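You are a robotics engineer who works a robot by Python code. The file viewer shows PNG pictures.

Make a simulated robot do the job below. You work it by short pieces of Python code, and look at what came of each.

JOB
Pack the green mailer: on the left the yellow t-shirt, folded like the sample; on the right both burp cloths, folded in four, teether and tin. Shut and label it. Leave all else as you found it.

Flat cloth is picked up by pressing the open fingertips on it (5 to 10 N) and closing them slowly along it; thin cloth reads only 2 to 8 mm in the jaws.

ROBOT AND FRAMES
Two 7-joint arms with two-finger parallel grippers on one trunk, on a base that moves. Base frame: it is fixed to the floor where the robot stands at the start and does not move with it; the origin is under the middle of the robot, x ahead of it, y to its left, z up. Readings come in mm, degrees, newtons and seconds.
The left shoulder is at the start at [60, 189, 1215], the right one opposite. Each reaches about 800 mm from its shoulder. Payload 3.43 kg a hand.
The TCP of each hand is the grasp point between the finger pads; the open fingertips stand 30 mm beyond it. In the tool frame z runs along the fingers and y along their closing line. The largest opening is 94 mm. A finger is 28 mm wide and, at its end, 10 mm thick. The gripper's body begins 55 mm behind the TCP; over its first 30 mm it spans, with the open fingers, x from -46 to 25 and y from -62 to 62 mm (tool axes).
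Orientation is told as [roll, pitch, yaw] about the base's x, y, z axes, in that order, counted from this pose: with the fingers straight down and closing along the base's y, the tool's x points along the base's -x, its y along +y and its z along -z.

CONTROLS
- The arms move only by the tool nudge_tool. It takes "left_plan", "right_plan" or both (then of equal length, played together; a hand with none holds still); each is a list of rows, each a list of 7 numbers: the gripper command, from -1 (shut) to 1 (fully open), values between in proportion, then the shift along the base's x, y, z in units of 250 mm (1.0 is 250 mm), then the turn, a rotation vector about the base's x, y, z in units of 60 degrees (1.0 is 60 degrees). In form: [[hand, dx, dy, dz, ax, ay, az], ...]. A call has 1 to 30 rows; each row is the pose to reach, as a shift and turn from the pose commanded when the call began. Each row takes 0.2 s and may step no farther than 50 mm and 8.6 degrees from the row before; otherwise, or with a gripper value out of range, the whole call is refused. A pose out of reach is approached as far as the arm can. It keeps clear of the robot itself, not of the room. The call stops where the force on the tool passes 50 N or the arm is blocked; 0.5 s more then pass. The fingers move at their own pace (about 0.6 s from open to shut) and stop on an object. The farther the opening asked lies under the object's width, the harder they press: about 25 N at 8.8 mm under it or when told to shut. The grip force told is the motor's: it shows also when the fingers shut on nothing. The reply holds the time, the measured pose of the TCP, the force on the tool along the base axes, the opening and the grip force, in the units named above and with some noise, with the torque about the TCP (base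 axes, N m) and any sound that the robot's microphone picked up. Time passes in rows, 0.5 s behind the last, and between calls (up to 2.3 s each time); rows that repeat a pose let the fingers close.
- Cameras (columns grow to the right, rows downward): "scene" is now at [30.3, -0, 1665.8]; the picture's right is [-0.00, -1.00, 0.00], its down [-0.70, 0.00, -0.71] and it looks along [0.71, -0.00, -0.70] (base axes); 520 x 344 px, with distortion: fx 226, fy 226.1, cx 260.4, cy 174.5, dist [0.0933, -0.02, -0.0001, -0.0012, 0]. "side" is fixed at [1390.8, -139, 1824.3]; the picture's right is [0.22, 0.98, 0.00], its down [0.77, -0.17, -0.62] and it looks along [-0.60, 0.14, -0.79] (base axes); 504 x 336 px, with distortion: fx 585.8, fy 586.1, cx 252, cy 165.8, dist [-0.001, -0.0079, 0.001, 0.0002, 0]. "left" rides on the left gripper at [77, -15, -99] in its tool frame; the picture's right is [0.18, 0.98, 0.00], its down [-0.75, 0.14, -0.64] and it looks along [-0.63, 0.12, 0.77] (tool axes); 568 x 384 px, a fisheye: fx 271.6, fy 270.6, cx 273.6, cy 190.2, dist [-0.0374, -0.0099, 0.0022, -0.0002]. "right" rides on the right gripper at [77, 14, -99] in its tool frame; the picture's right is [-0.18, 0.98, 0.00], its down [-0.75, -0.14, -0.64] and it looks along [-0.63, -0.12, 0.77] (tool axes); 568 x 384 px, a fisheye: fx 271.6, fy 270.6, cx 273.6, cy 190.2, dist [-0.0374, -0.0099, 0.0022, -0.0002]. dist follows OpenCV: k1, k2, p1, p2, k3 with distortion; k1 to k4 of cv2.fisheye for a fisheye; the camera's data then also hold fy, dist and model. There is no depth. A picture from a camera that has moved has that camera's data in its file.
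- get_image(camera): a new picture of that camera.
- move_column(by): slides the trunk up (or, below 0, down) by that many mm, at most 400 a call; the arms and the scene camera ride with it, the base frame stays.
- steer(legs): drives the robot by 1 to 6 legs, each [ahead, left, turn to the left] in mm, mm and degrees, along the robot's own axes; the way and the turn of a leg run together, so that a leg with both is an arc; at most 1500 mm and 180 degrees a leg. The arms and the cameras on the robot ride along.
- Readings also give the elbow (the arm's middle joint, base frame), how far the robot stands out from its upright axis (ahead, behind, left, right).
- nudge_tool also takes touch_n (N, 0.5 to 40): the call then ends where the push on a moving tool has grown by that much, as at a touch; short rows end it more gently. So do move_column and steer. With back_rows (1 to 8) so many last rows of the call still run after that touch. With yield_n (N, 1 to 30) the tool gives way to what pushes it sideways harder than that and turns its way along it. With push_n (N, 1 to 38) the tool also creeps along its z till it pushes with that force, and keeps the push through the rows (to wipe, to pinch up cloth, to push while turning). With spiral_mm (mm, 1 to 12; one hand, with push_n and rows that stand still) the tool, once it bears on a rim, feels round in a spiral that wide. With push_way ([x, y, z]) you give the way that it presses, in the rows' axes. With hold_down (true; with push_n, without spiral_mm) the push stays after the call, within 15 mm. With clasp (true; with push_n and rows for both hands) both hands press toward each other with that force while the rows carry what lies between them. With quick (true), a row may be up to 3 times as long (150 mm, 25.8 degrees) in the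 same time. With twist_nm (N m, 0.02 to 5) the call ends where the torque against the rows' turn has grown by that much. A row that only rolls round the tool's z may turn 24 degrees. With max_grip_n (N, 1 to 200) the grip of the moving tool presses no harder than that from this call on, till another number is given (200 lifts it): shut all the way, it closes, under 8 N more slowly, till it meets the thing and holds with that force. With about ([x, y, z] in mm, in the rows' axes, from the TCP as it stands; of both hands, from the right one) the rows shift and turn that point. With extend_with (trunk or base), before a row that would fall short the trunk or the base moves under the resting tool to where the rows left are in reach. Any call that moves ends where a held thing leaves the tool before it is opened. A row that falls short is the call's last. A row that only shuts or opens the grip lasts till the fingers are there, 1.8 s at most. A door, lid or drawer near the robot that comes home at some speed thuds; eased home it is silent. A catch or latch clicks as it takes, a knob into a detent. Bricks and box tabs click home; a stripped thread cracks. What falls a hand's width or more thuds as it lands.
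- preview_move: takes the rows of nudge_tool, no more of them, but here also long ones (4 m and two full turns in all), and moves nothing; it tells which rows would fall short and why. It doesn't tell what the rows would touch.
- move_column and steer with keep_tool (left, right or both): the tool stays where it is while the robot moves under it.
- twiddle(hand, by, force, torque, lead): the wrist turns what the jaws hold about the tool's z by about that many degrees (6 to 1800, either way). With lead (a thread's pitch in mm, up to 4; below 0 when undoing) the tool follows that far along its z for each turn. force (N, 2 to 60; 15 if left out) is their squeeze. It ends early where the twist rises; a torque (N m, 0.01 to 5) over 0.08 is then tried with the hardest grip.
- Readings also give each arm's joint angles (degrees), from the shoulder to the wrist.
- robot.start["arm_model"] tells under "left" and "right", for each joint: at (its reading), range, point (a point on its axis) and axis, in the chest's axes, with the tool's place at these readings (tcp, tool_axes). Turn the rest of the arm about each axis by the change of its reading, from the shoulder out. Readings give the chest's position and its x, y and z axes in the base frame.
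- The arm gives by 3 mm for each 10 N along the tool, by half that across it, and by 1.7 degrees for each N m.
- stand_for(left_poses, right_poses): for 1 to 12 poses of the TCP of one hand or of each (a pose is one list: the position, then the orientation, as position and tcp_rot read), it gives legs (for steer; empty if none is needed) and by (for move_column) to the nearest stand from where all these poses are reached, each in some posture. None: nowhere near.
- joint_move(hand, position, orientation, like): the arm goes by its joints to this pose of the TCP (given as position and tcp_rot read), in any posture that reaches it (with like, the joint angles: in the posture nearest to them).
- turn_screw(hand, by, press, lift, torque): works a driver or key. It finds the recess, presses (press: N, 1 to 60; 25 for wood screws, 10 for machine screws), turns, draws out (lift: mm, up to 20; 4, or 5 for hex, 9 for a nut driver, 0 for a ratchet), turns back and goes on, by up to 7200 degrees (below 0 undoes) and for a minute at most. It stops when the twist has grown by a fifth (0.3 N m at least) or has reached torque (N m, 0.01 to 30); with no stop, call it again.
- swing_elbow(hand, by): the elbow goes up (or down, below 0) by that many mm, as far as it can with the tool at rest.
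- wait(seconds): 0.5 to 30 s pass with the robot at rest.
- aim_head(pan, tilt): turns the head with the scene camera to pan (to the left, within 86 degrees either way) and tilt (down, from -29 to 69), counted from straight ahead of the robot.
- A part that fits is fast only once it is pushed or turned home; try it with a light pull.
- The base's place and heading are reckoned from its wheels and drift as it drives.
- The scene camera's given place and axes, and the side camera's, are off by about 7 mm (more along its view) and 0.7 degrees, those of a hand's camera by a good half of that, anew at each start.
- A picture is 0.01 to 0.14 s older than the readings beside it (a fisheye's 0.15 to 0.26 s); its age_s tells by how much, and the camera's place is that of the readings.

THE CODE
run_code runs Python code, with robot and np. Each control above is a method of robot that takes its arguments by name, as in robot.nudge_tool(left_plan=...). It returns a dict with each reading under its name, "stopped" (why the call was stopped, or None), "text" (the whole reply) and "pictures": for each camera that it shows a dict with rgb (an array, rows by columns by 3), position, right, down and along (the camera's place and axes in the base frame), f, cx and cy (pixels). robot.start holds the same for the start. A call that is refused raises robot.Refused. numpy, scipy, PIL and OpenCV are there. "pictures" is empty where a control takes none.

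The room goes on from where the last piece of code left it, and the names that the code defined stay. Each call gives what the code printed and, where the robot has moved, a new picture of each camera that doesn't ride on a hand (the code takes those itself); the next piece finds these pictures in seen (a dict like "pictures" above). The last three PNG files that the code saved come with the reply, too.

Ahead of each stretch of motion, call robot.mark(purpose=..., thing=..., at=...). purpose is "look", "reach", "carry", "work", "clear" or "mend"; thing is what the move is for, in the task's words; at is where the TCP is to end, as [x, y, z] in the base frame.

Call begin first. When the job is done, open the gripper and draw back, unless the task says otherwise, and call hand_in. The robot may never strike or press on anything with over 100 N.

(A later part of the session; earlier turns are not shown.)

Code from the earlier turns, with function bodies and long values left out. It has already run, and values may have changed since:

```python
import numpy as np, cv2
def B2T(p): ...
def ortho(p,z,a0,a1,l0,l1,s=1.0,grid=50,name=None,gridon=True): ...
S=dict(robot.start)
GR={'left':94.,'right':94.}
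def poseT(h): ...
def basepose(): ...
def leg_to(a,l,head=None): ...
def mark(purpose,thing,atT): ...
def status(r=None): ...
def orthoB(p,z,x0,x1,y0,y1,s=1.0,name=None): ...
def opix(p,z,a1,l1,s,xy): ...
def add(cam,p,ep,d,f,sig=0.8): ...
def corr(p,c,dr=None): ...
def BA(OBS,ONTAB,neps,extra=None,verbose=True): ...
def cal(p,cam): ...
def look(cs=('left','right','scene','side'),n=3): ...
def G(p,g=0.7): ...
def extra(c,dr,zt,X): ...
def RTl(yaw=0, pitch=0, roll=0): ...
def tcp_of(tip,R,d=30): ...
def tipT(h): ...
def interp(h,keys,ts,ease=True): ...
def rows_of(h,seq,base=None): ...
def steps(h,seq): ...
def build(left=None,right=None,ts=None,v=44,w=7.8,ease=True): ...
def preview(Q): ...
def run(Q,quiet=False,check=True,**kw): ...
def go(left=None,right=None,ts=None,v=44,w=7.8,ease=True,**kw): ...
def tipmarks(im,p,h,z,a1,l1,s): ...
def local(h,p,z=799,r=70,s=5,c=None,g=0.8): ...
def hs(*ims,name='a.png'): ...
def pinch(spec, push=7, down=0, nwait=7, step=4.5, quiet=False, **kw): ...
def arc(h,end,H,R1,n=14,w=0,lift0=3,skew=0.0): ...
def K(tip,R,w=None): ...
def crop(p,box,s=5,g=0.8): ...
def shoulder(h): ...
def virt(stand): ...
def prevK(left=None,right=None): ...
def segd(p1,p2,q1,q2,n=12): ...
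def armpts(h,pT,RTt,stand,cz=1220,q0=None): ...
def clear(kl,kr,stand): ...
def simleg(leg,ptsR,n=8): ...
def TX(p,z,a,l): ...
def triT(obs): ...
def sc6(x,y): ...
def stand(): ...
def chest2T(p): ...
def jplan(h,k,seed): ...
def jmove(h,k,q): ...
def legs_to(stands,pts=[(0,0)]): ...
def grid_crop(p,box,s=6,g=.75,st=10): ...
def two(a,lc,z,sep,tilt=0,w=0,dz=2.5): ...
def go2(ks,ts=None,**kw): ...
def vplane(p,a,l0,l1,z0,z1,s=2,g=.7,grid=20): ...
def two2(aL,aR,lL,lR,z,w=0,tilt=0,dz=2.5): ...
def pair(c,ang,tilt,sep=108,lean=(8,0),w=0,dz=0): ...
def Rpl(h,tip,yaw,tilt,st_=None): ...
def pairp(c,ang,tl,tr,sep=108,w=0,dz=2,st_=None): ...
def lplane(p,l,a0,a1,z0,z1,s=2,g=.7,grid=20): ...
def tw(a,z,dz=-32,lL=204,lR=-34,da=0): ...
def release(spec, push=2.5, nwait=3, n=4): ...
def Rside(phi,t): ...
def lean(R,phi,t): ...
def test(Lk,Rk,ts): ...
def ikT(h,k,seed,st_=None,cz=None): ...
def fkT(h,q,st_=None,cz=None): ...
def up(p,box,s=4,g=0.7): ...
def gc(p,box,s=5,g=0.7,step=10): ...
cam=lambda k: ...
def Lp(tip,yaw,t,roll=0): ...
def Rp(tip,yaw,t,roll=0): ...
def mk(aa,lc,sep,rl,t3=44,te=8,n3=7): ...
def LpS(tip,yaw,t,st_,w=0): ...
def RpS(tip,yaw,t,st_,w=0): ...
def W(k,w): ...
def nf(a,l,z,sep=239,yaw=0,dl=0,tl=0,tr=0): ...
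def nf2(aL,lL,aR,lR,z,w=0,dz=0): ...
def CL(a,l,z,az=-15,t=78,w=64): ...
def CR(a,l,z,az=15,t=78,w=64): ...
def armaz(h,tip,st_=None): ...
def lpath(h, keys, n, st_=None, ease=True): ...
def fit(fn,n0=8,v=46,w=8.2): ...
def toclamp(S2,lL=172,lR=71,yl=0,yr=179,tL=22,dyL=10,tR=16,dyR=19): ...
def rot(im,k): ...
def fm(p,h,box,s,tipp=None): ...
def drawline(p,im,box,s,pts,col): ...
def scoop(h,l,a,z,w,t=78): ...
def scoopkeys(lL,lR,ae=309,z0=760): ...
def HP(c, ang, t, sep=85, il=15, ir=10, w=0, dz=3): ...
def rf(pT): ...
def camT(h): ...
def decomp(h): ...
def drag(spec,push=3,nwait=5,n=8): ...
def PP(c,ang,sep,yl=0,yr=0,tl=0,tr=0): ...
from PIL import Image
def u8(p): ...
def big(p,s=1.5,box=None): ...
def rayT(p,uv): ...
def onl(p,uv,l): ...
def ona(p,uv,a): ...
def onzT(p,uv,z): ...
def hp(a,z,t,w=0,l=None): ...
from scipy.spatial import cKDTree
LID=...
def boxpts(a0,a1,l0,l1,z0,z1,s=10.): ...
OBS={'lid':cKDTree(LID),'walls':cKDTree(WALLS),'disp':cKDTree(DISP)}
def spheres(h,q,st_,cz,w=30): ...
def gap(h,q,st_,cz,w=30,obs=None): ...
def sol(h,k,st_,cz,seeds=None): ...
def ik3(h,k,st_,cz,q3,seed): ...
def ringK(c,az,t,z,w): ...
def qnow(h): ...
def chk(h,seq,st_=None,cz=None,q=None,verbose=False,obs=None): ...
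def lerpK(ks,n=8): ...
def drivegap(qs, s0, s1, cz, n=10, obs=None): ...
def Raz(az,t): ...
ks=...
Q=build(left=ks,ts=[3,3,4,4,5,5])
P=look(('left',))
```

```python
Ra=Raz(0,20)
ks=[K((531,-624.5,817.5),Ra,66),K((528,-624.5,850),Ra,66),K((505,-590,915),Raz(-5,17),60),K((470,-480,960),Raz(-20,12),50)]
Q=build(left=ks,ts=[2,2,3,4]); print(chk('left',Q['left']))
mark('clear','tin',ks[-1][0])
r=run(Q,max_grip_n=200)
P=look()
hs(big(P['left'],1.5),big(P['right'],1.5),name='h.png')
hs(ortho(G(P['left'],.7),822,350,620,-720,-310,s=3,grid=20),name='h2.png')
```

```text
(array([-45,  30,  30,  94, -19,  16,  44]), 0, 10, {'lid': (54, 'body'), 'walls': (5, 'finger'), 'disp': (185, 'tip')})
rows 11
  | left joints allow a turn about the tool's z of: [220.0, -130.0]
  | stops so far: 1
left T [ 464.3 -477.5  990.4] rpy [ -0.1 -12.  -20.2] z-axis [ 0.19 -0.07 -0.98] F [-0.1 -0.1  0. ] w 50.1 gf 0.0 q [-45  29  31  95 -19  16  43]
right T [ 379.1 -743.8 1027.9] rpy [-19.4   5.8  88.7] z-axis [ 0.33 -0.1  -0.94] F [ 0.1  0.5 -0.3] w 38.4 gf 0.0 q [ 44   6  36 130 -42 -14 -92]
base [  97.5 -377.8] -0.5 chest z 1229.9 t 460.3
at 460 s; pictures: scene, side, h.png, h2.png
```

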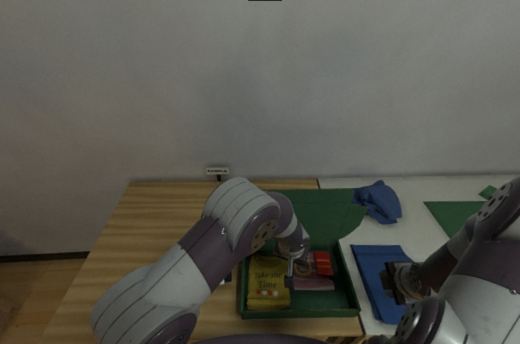

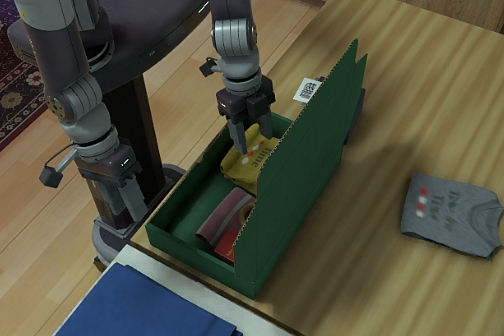

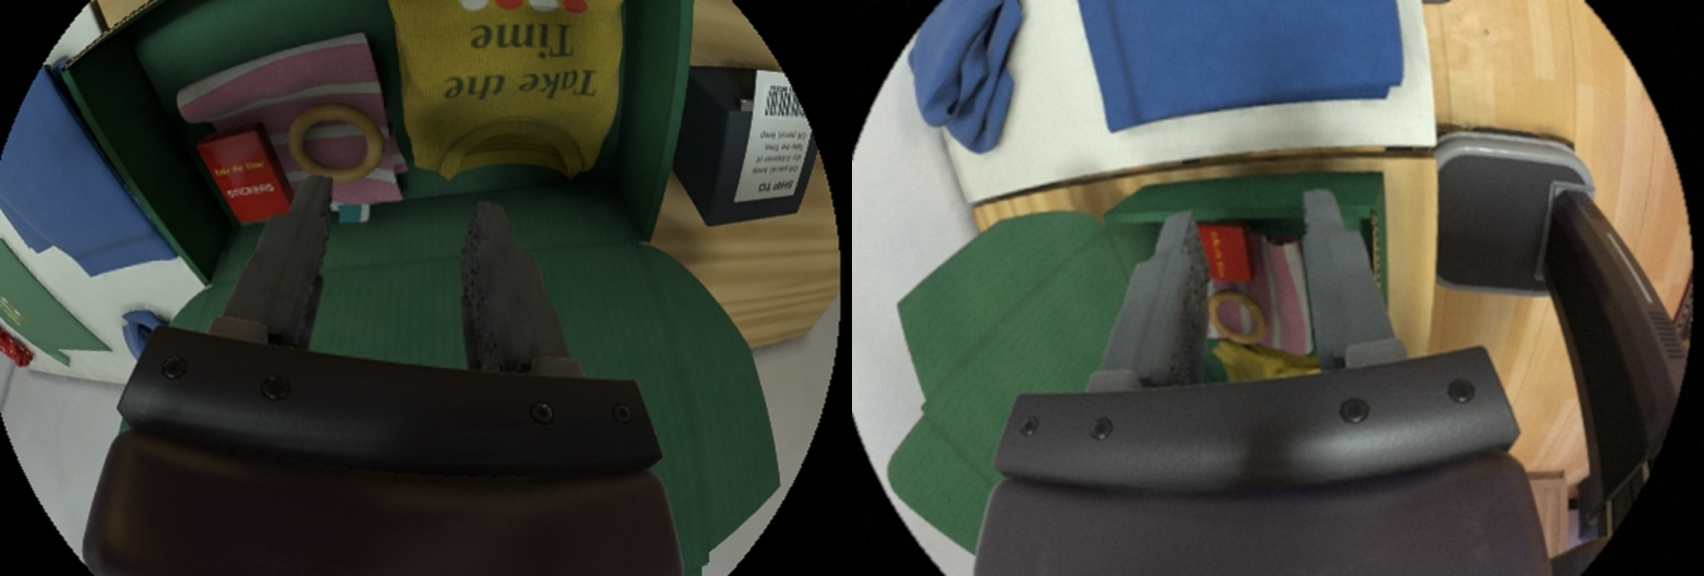

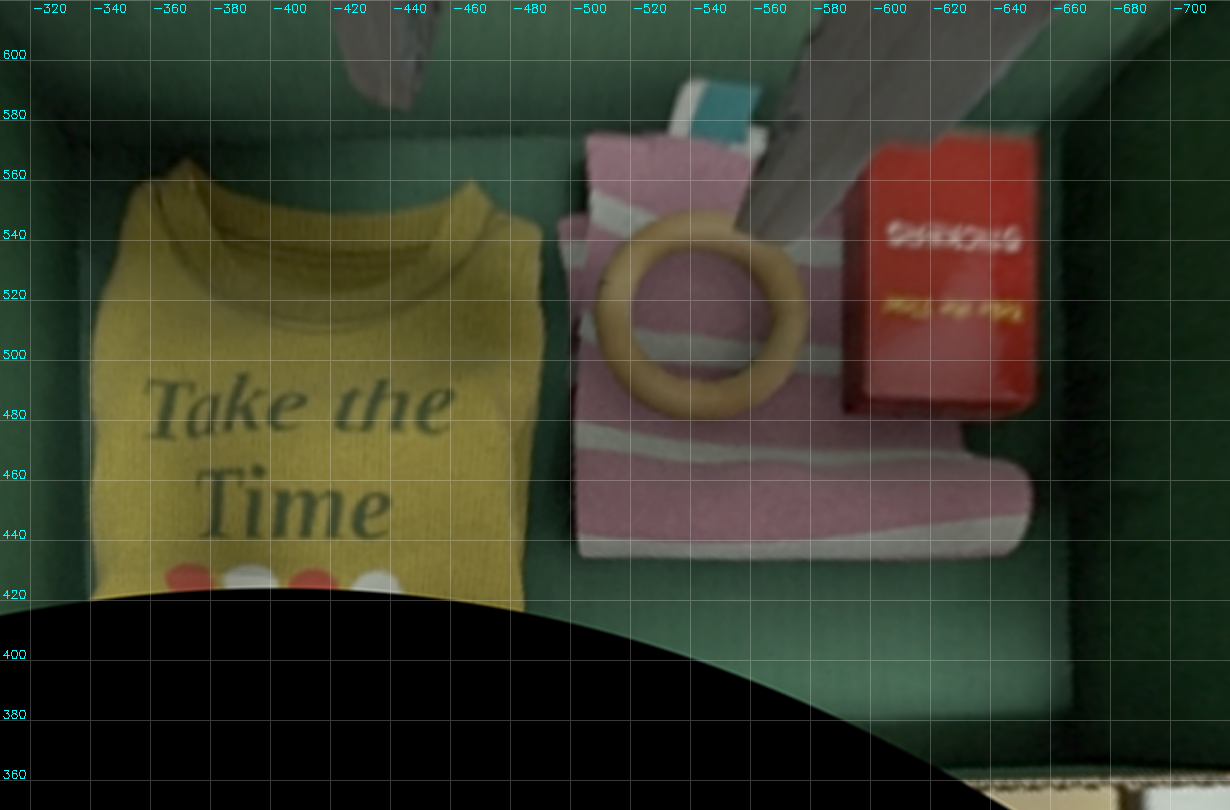

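```python
hs(vplane(P['left'],592,-480,-240,840,1180,s=2.6,g=.5),vplane(P['right'],595,-780,-540,840,1180,s=2.6,g=.6),name='h.png')
hs(vplane(P['scene'],592,-790,-240,780,1200,s=2.4,g=.55),name='h2.png')
hs(ortho(G(P['left'],.5),868,340,640,-720,-280,s=3,grid=10),ortho(G(P['right'],.6),868,340,640,-760,-620,s=3,grid=10),name='h3.png')
```

```text
at 460 s; pictures: h.png, h2.png, h3.png
```

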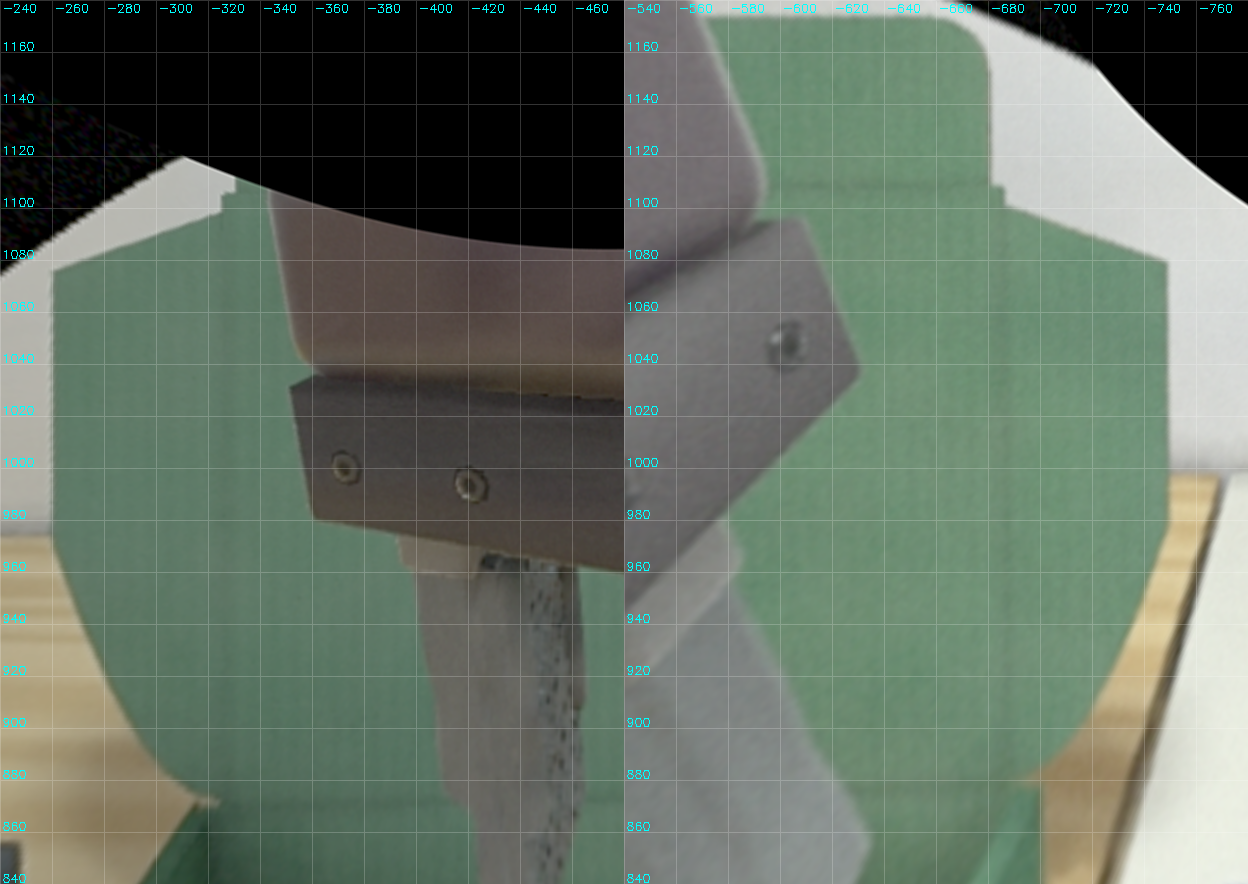

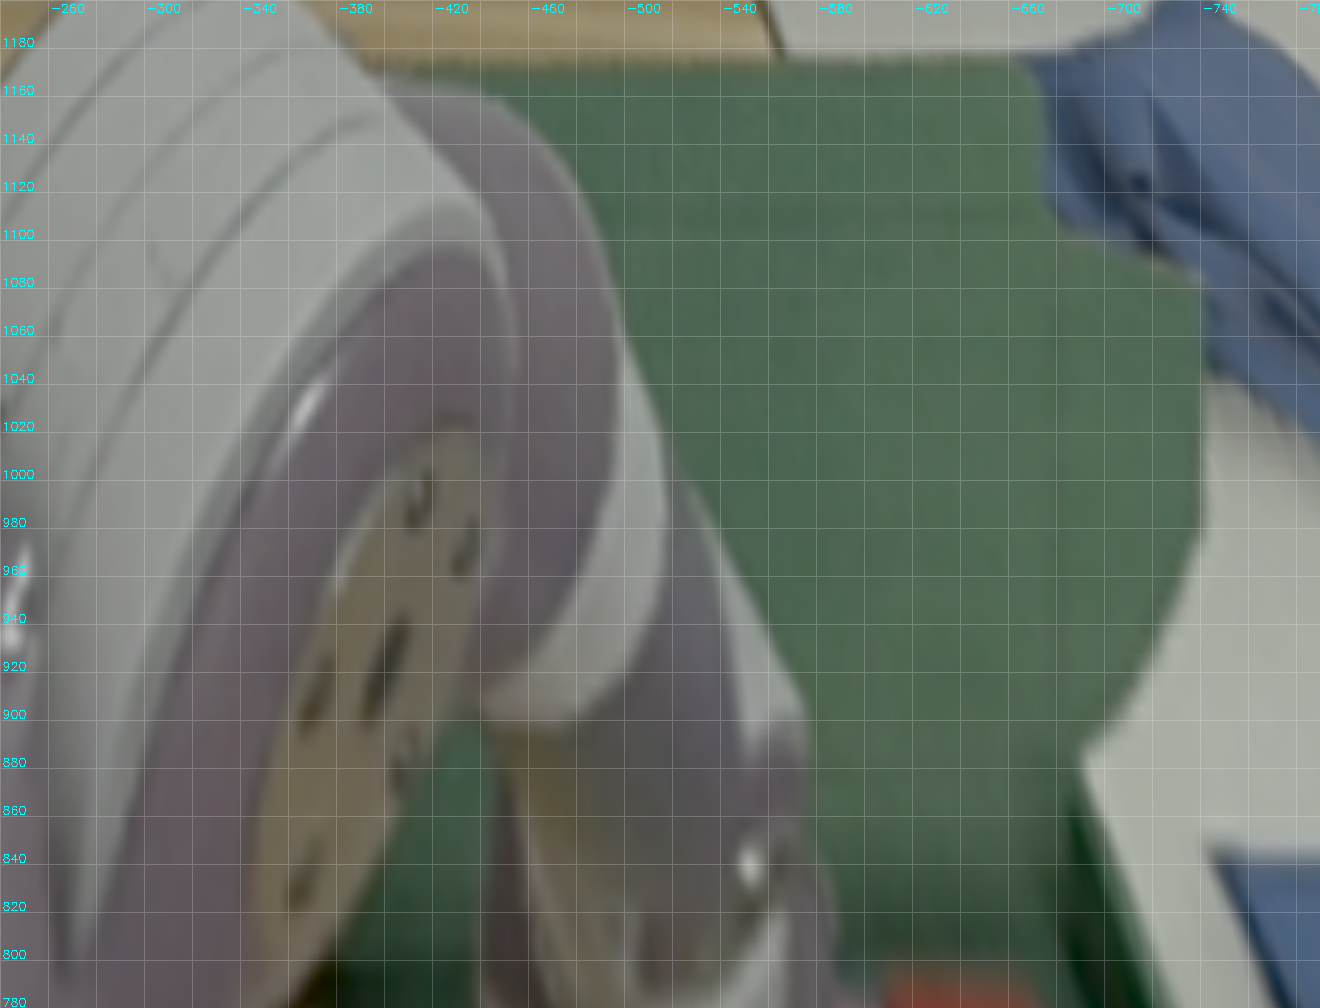

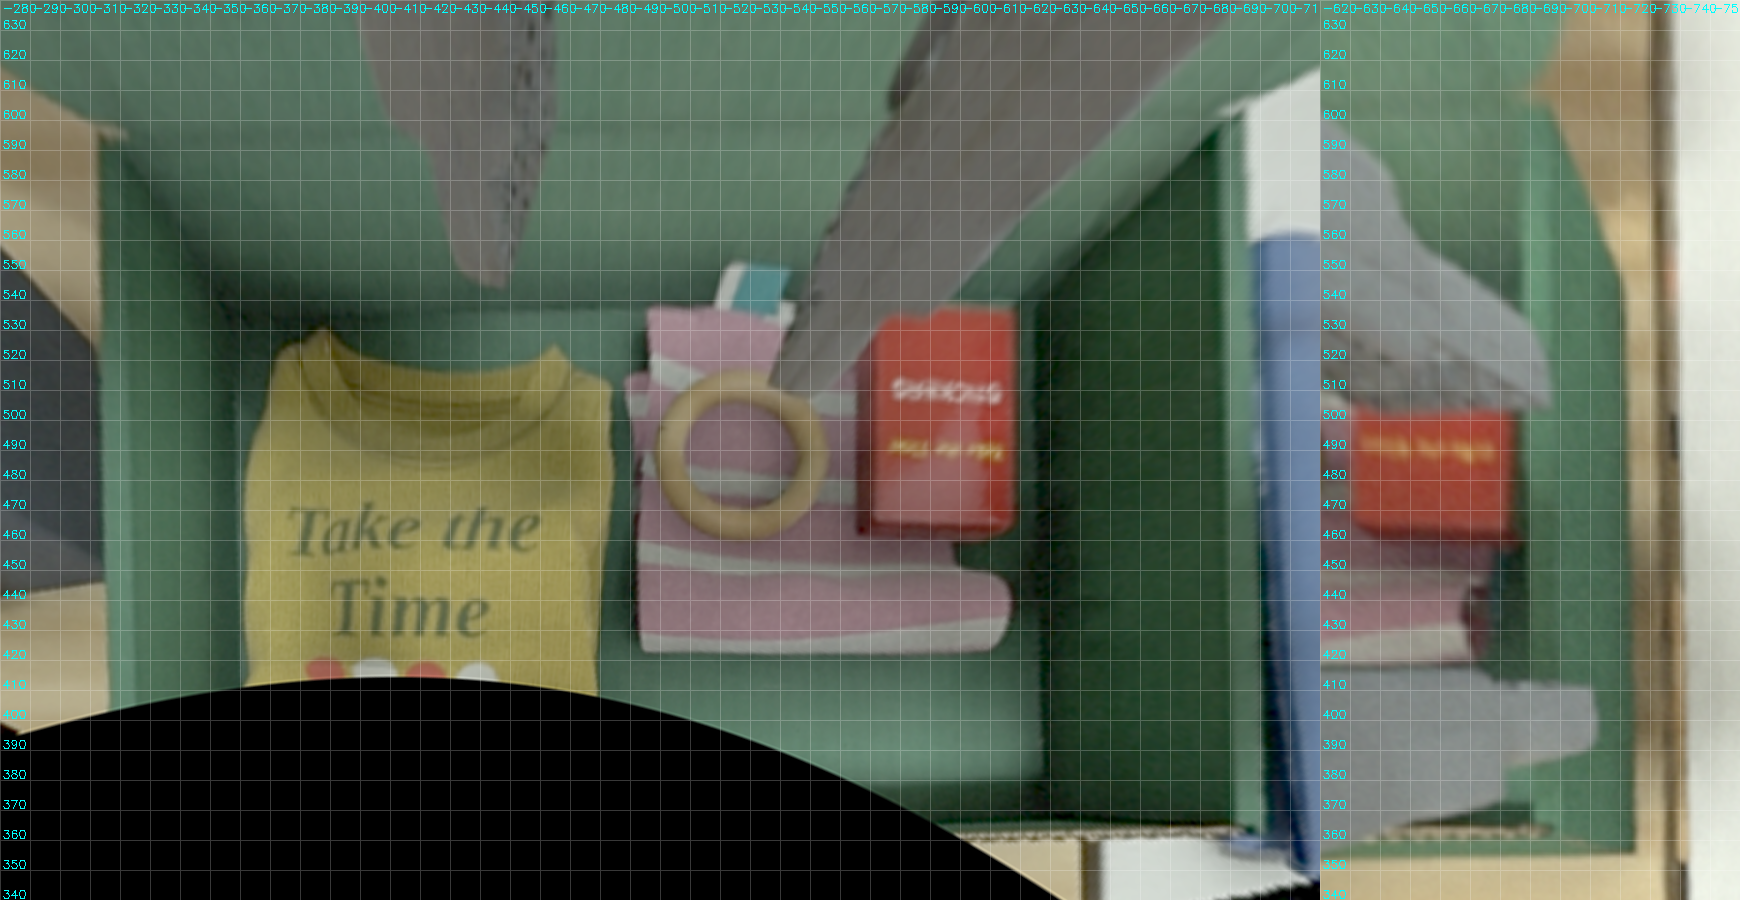

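```python
CRE={'left':np.array([593.5,-325.]),'right':np.array([596.5,-686.])}
def fork(h,th,r=25,z=1005,t=55,w=7,side=0):
    s=1 if h=='left' else -1; az=s*(-90+th); d=np.array([np.cos(np.radians(az)),np.sin(np.radians(az))]); n_=s*np.array([d[1],-d[0]])  # n_: toward the inner side
    p=CRE[h]-r*d+side*n_
    return K((p[0],p[1],z+(3 if h=='right' else 0)),Raz(az,t),w)
PAN=cKDTree(np.r_[boxpts(593,596,-686,-325,798,1174,6)])
for t,z in ((45,1010),(55,1005)):
  qL=np.array([10,50,25,80,-90,-70,0.]); qR=np.array([35,60,20,50,90,-90,0.])
  for th,r_ in ((0,85),(0,25),(30,25),(60,25),(90,25),(105,25),(120,25)):
    kl=fork('left',th,r_,z,t); kr=fork('right',th,r_,z,t)
    qL,eL=ikT('left',kl,qL); qR,eR=ikT('right',kr,qR)
    Cl,rl,nl=spheres('left',qL,stand(),1230,7); Cr,rr,nr=spheres('right',qR,stand(),1230,7)
    D=np.linalg.norm(Cl[:,None]-Cr[None],axis=2)-rl[:,None]-rr[None]; i,j=np.unravel_index(D.argmin(),D.shape)
    m=[n_ not in('tip','finger') for n_ in nl]
    print(t,th,r_,qL,eL,qR,eR,'arms',round(D.min()),nl[i],nr[j],'lid',round((PAN.query(Cl[m])[0]-rl[m]).min()),round((PAN.query(Cr[m])[0]-rr[m]).min()))
```

```text
45 0 85 [  15   47   16   84 -128  -61   38] 0.0 [  27  112  -24   16  162 -113   44] 250.5 arms 254 upper upper lid 112 52
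45 0 25 [   8   45   17   86 -123  -56   39] 0.1 [  19  108  -24    4  162 -113   55] 262.3 arms 254 upper upper lid 59 3
45 30 25 [  6  28  31 104 -84 -40  25] 0.1 [  17  104  -24    4  162 -113   92] 301.1 arms 254 upper upper lid 60 19
45 60 25 [ -8  12  48 109 -27 -35   7] 0.1 [  12  100  -24    4  162 -113  134] 315.5 arms 248 body upper lid 56 35
45 90 25 [-28  12  48 107  37 -35 -10] 0.4 [   7   98  -24    4  162 -113  170] 303.8 arms 164 wrist upper lid 50 37
45 105 25 [-36  20  40 105  66 -37 -19] 0.1 [   9   97  -24    4  162 -113  170] 301.0 arms 122 wrist upper lid 41 43
45 120 25 [-40  29  31 100  91 -42 -29] 0.0 [  11   97  -24    4  162 -113  170] 309.3 arms 91 wrist upper lid 21 42
55 0 85 [  19   53   17   79 -124  -69   32] 0.0 [  29   92   -6   13  162 -113   39] 281.6 arms 254 upper upper lid 134 72
55 0 25 [  11   50   19   82 -117  -65   32] 0.1 [  23   86    8    4  162 -113   45] 295.8 arms 254 upper upper lid 70 32
55 30 25 [ 10  32  34 102 -77 -52  14] 0.0 [  19  105  -24    4  162 -113   88] 342.3 arms 254 upper upper lid 72 19
55 60 25 [ -6  19  48 112 -24 -55   0] 0.0 [  12   99  -24    4  162 -113  134] 358.2 arms 254 upper upper lid 68 36
55 90 25 [-31  20  48 111  32 -53  -1] 0.0 [   7   97  -24    4  162 -113  170] 344.3 arms 165 fore upper lid 73 45
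55 105 25 [-40  26  41 106  60 -51  -8] 0.1 [   9   96  -24    4  162 -113  170] 340.6 arms 119 fore upper lid 56 51
55 120 25 [-44  34  33  99  85 -52 -17] 0.0 [  10   96  -24    4  162 -113  170] 346.5 arms 82 fore upper lid 36 51
at 460 s; pictures: none, as the robot has not moved
```

```python
for t,z in ((45,1010),(55,1005)):
  qL=np.array([10,50,25,80,-90,-70,0.]); qR=np.array([35,60,20,50,-120,-90,30.])
  for th,r_ in ((0,80),(0,25),(30,25),(60,25),(90,25),(105,25),(120,25)):
    kl=fork('left',th,r_,z,t); kr=fork('right',th,r_,z,t)
    qL,eL=ikT('left',kl,qL); qR,eR=ikT('right',kr,qR)
    Cl,rl,nl=spheres('left',qL,stand(),1230,7); Cr,rr,nr=spheres('right',qR,stand(),1230,7)
    D=np.linalg.norm(Cl[:,None]-Cr[None],axis=2)-rl[:,None]-rr[None]; i,j=np.unravel_index(D.argmin(),D.shape)
    m=[n_ not in('tip','finger') for n_ in nl]
    print(t,th,r_,qL,eL,qR,eR,'arms',round(D.min()),nl[i],nr[j],'lid',round((PAN.query(Cl[m])[0]-rl[m]).min()),round((PAN.query(Cr[m])[0]-rr[m]).min()))
```

```text
45 0 80 [  15   47   16   84 -128  -60   38] 0.0 [  39   74    8   34 -147  -96   44] 0.4 arms 254 upper upper lid 114 110
45 0 25 [   8   45   17   86 -123  -56   39] 0.1 [  34   60   19   47 -145  -85   42] 0.3 arms 254 upper upper lid 59 53
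45 30 25 [  6  28  31 104 -84 -40  25] 0.1 [  39   37   36   70 -127  -61   44] 0.1 arms 254 upper upper lid 60 56
45 60 25 [ -8  12  48 109 -27 -35   7] 0.1 [ 37  16  52  87 -95 -41  37] 0.2 arms 254 upper upper lid 56 53
45 90 25 [-28  12  48 107  37 -35 -10] 0.4 [ 25  -6  74  89 -44 -26  22] 0.1 arms 215 upper upper lid 50 49
45 105 25 [-36  20  40 105  66 -37 -19] 0.1 [ 15 -16  85  85  -1 -19   0] 0.4 arms 159 wrist wrist lid 41 39
45 120 25 [-40  29  31 100  91 -42 -29] 0.0 [  4  -8  76  88  44 -26 -23] 0.0 arms 64 wrist wrist lid 21 16
55 0 80 [  18   52   17   79 -123  -69   32] 0.0 [  41   98  -12   20 -139 -111   51] 2.8 arms 254 upper upper lid 127 125
55 0 25 [  11   50   19   82 -117  -65   32] 0.1 [  37   75    4   47 -139  -94   41] 0.0 arms 254 upper upper lid 70 73
55 30 25 [ 10  32  34 102 -77 -52  14] 0.0 [  42   50   20   78 -120  -67   34] 0.0 arms 254 upper upper lid 72 69
55 60 25 [ -6  19  48 112 -24 -55   0] 0.0 [ 41  31  35  99 -82 -52  17] 0.0 arms 254 upper upper lid 68 65
55 90 25 [-31  20  48 111  32 -53  -1] 0.0 [ 27  17  50 110 -29 -52   2] 0.0 arms 201 upper upper lid 73 67
55 105 25 [-40  26  41 106  60 -51  -8] 0.1 [ 15  15  53 111   0 -54   0] 0.0 arms 145 wrist wrist lid 56 53
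55 120 25 [-44  34  33  99  85 -52 -17] 0.0 [  2  17  51 109  29 -52  -2] 0.1 arms 41 wrist wrist lid 36 32
at 460 s; pictures: none, as the robot has not moved
```

```python
TL=48
def lk(h,t_,k_tip,yaw,tilt,az,w): return (t_,k_tip,yaw,tilt,(az-armaz(h,np.array(k_tip,float))+180)%360-180,w)
yL,tL_,oL=decomp('left'); yR,tR_,oR=decomp('right'); print(yL,tL_,oL,yR,tR_,oR)
pL=(593.5,-325+82,1050); pR=(596.5,-686-82,1053)
keysL=[(0,tipT('left'),yL,tL_,oL,GR['left']),(.15,(470,-440,975),-28,14,0,48),(.4,(485,-320,1010),-48,32,0,44),(.7,(535,-228,1045),-72,44,-42,40),lk('left',1,pL,-90,TL,-90,40)]
keysR=[(0,tipT('right'),yR,tR_,oR,GR['right']),(.35,(450,-775,1025),89,30,45,40),(.7,(530,-785,1048),90,42,85,40),lk('right',1,pR,90,TL,90,40)]
Q=fit(lambda n:{'left':lpath('left',keysL,n),'right':lpath('right',keysR,n)})
LID2=LID+[-3.5,0,0]; OBS['lid']=cKDTree(np.r_[LID2,LID2+[0,10,0],LID2+[0,-4,4]])
print(len(Q['left']),chk('left',Q['left']),chk('right',Q['right']),preview(Q),sep='\n')
print(np.abs(Q['left'][-1][1]-fork('left',0,82,1050,TL)[1]).max(),np.abs(Q['right'][-1][1]-fork('right',0,82,1050,TL)[1]).max())
```

```text
-20.210510426165143 12.0004105494034 22.163588555390476 89.69223483633131 20.21642017971338 20.094991318918687
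19
(array([  16,   48,    5,   91, -128,  -65,   39]), 0, 22, {'lid': (21, 'tip'), 'walls': (119, 'tip'), 'disp': (133, 'tip')})
(array([  40,   84,  -18,   47, -145, -101,   46]), 0, 11, {'lid': (22, 'tip'), 'walls': (128, 'tip'), 'disp': (475, 'body')})
every row is in reach
0.0 3.3002259835041874e-16
at 460 s; pictures: scene, side
```

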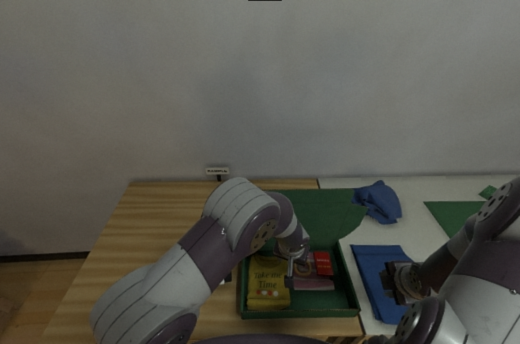

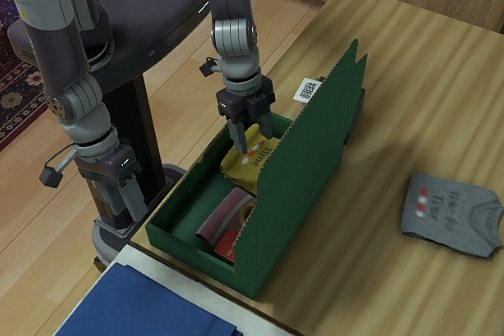

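```python
mark('reach','mailer lid side flaps',Q['left'][-1][0])
r=run(Q)
P=look()
hs(big(P['left'],1.5),big(P['right'],1.5),name='h.png')
u8(P['side']).resize((1260,840),Image.LANCZOS).save('s.png')
```

```text
rows 19
  | left joints allow a turn about the tool's z of: [210.0, -130.0]
  | right joints allow a turn about the tool's z of: [120.0, -210.0]
  | stops so far: 1
left T [ 593.9 -220.8 1069.8] rpy [ -0.  -47.9 -90. ] z-axis [ 0.   -0.74 -0.67] F [-0.1 -0.5  1. ] w 41.0 gf 0.2 q [  16   44   12   88 -128  -65   39]
right T [ 596.6 -788.4 1072.3] rpy [  0.1 -48.   89.9] z-axis [-0.    0.74 -0.67] F [-1.1  2.  -1.4] w 38.4 gf 0.0 q [  40   81  -16   49 -145 -100   45]
base [  97.5 -377.8] -0.5 chest z 1229.6 t 465.7
at 466 s; pictures: scene, side, h.png, s.png
```

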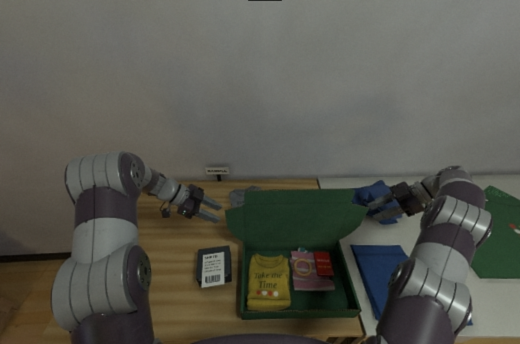

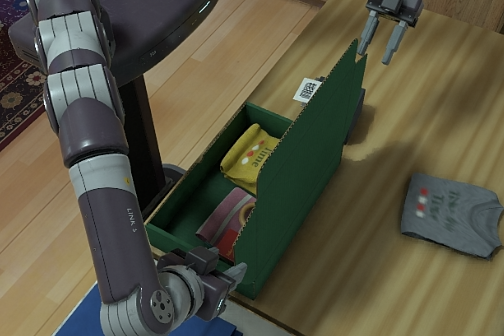

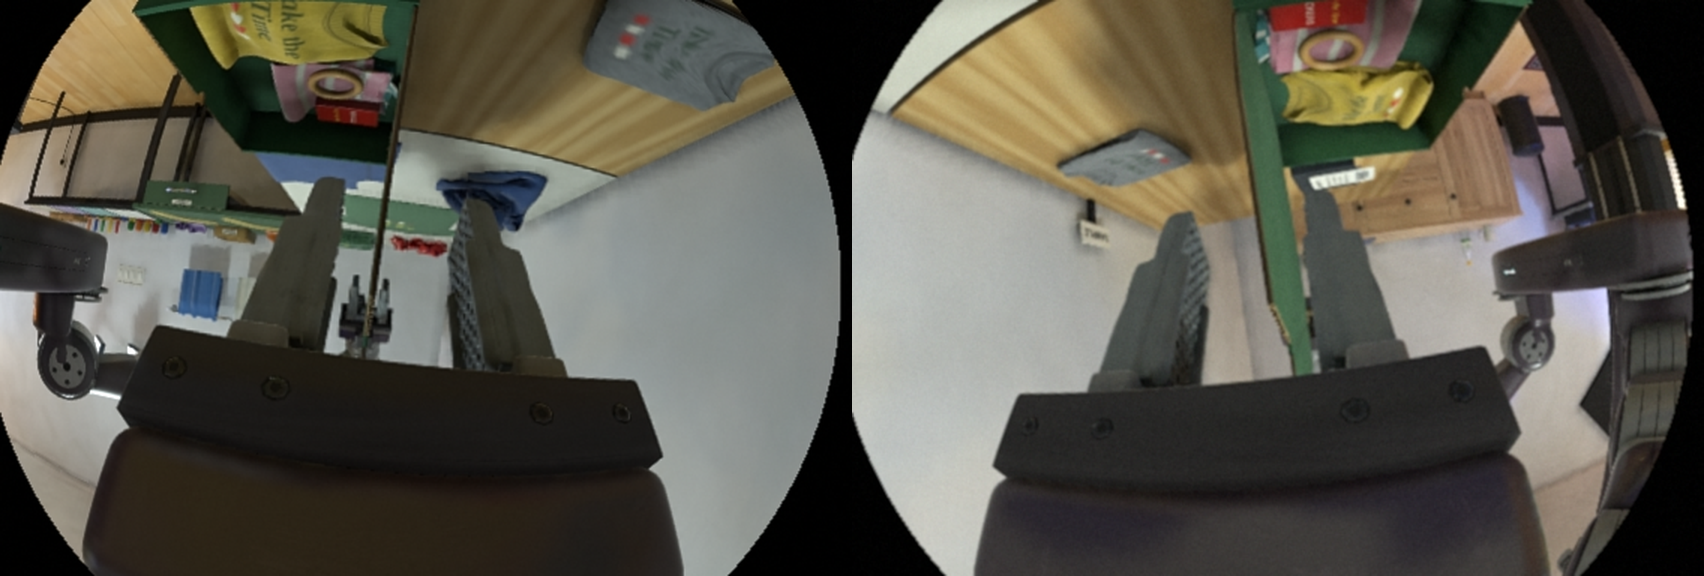

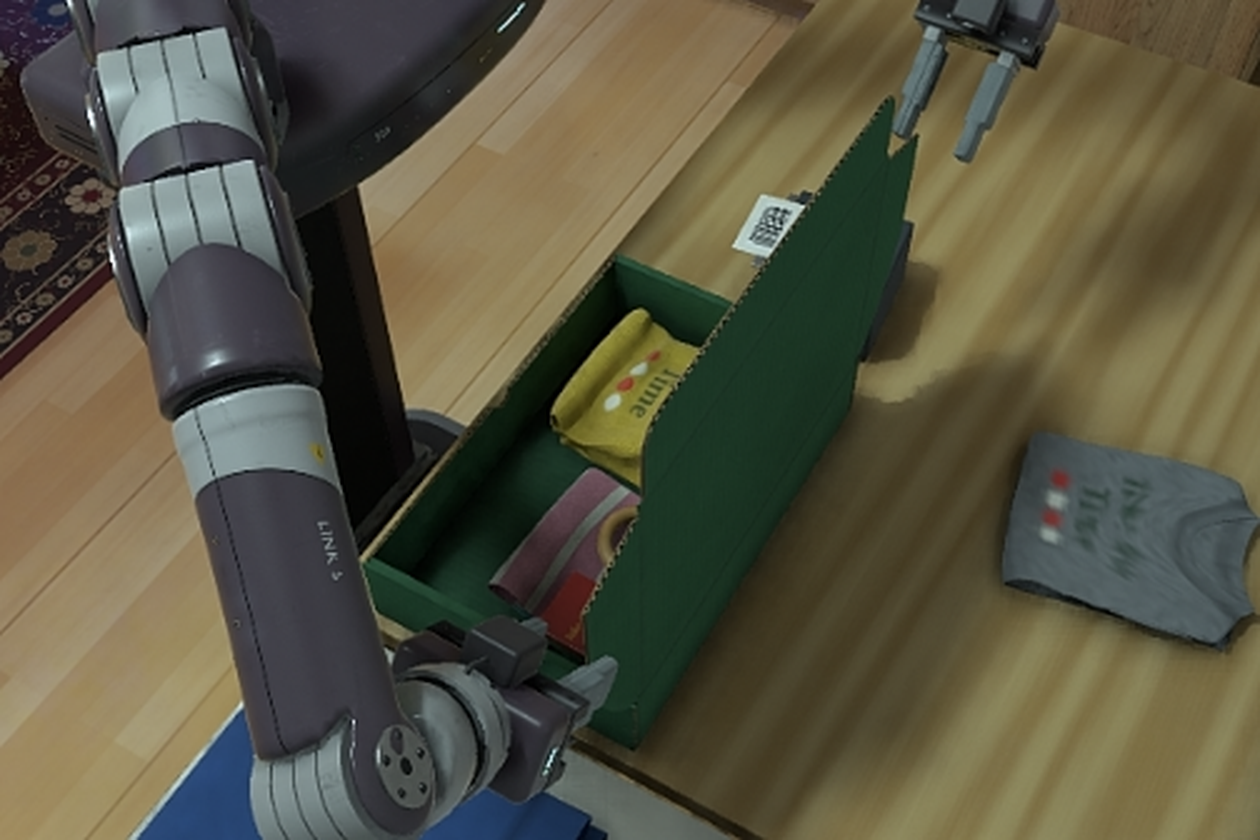

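```python
print(camT('left'),camT('right'),tipT('left'),tipT('right'))
hs(lplane(P['left'],-260,550,640,940,1100,s=5,grid=10),lplane(P['left'],-325,550,640,940,1100,s=5,grid=10),lplane(P['right'],-749,550,640,940,1100,s=5,grid=10),lplane(P['right'],-686,550,640,940,1100,s=5,grid=10),name='h.png')
hs(big(P['left'],4,(200,0,320,250)),big(P['right'],4,(220,0,340,260)),name='h2.png')
```

```text
[ 578.90341481  -95.71867493 1079.04009552] [ 582.537528   -913.45561534 1081.33802751] [ 593.90341481 -243.05640808 1049.68720143] [ 596.56961152 -766.07312985 1052.22611238]
at 466 s; pictures: h.png, h2.png
```

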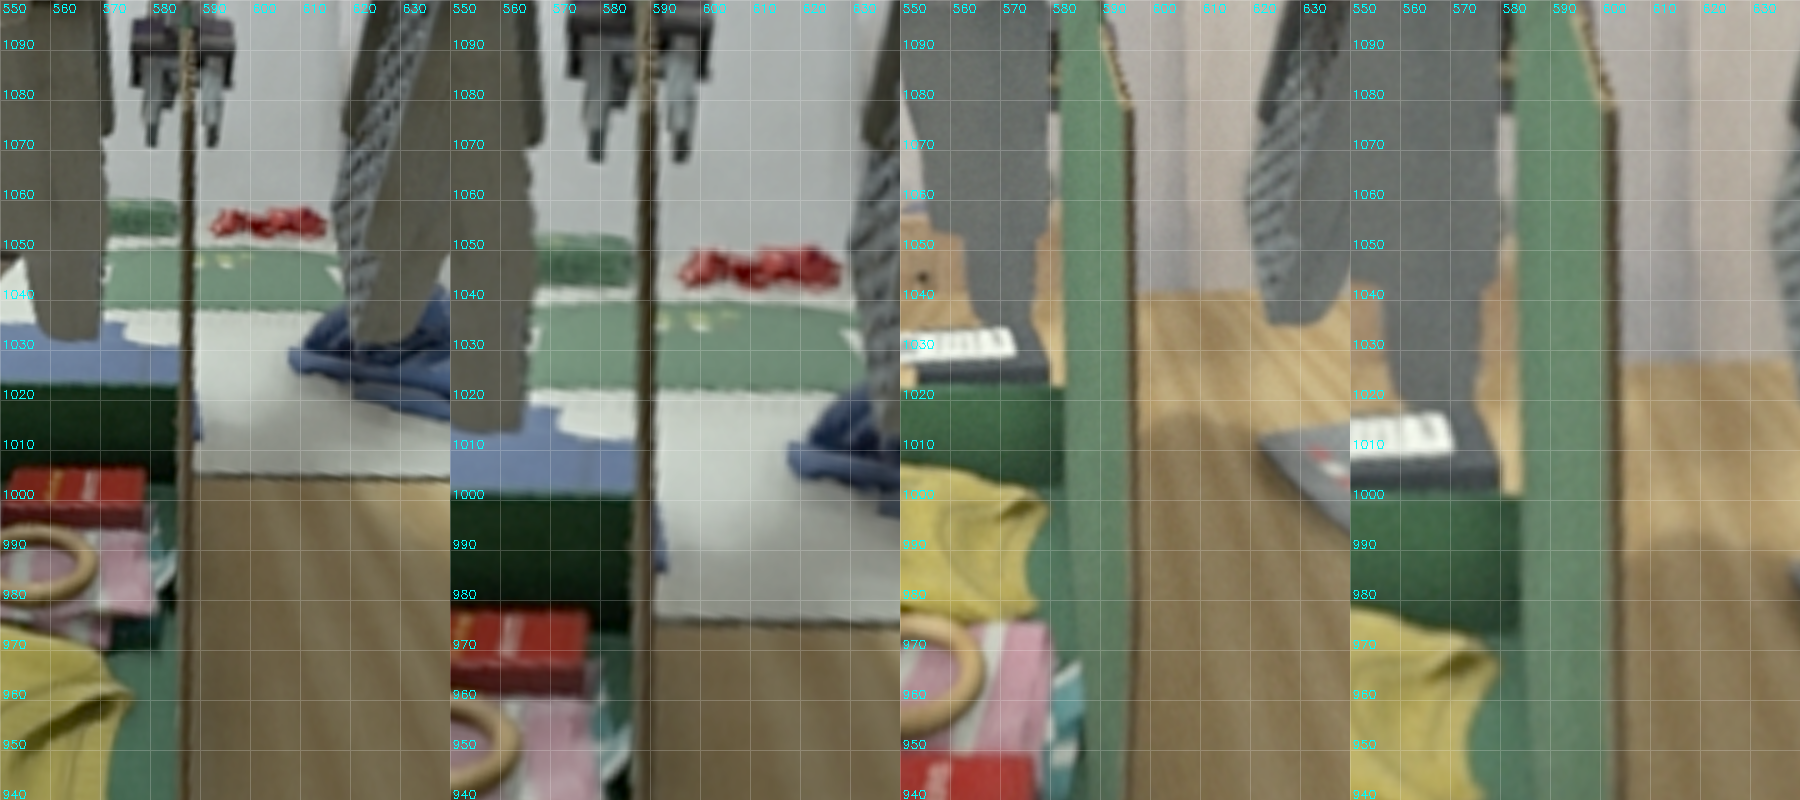

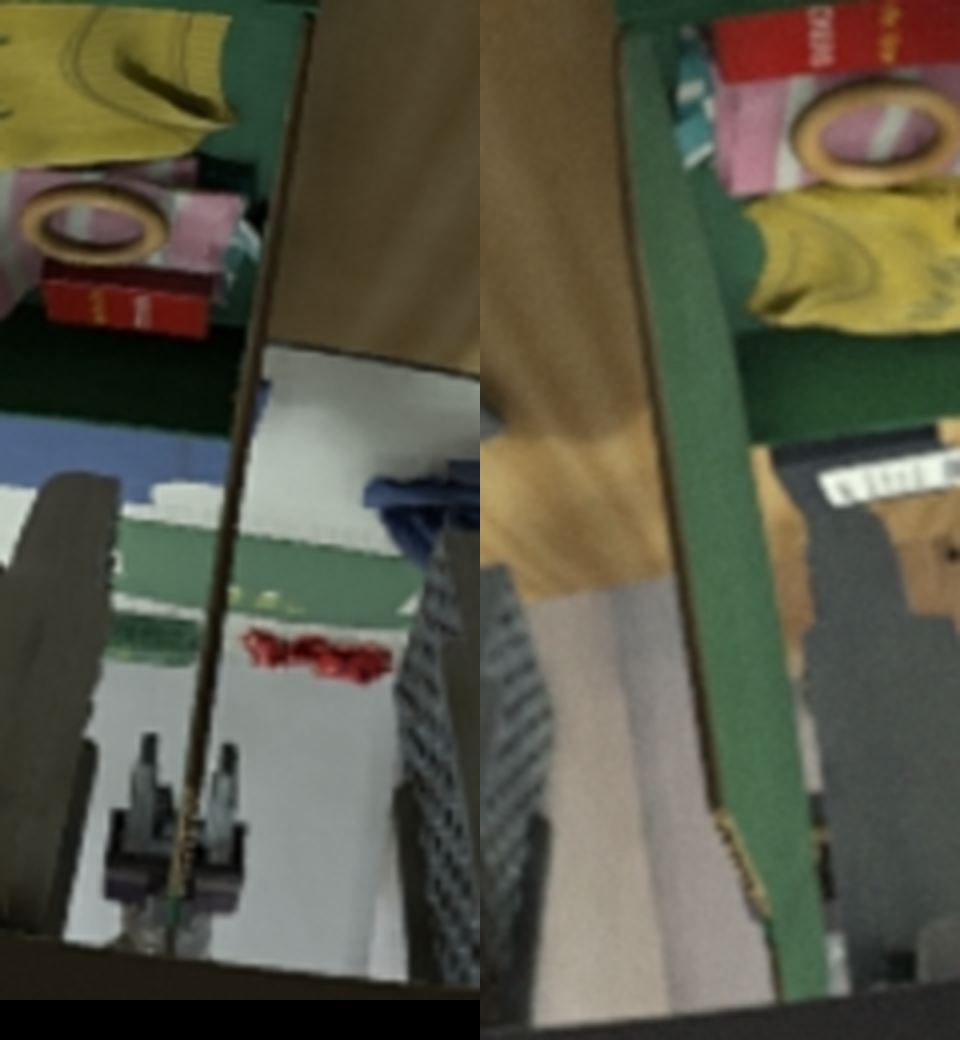

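```python
CRE={'left':np.array([589.,-328.]),'right':np.array([595.,-686.])}
def FF(th,r=26,z=1008,w=7,side=0,t=TL): return (fork('left',th,r,z,t,w,side),fork('right',th,r,z,t,w,side))
mark('reach','mailer lid side flaps',FF(0)[0][0])
r=go2([FF(0,60,1035,30),FF(0,26,1008,20),FF(0,26,1008,7)],ts=[2,3,2],quiet=True)
print({h:(B2T(S[h+'_force']).round(1),S[h+'_grip_width'],S[h+'_grip_force']) for h in GR}); print([k for k in S if 'torque' in k])
T0={h:np.array(S[[k for k in S if 'torque' in k and h in k][0]]) for h in GR}; print(T0)
mark('work','mailer lid side flaps',FF(60)[0][0])
r=go2([FF(th) for th in (15,30,45,60)],ts=[3,2,2,3])
print({h:(B2T(np.array(S[[k for k in S if 'torque' in k and h in k][0]])-T0[h])).round(2) for h in GR})
P=look()
hs(big(P['left'],1.5),big(P['right'],1.5),name='h.png')
hs(big(P['scene'],5,(190,160,400,330)),big(P['side'],3,(130,20,400,310)),name='s.png')
```

```text
{'left': (array([ 0.2, -0.5,  1.1]), 7.4, 3.5), 'right': (array([-1. ,  1.2, -1.3]), 7.5, 1.6)}
['left_torque', 'right_torque']
{'left': array([0.09, 0.09, 0.01]), 'right': array([ 0.15, -0.09, -0.11])}
rows 12
  | left joints allow a turn about the tool's z of: [180.0, -170.0]
  | right joints allow a turn about the tool's z of: [150.0, -220.0]
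  | stops so far: 1
left T [ 546.6 -303.4 1027.8] rpy [ -0.2 -47.9 -29.4] z-axis [ 0.64 -0.37 -0.67] F [-0.2  1.1  1.5] w 7.5 gf 3.6 q [ -8  16  43 115 -23 -43   3]
right T [ 552.1 -711.3 1031.4] rpy [  0.6 -48.   29.7] z-axis [ 0.64  0.38 -0.67] F [-1.  -0.5 -2.2] w 8.1 gf 3.0 q [ 39  42   8 117 -82 -45  18]
base [  97.5 -377.8] -0.5 chest z 1229.5 t 470.8
{'left': array([-0.03,  0.01,  0.09]), 'right': array([-0.14, -0.1 , -0.03])}
at 471 s; pictures: scene, side, h.png, s.png
```

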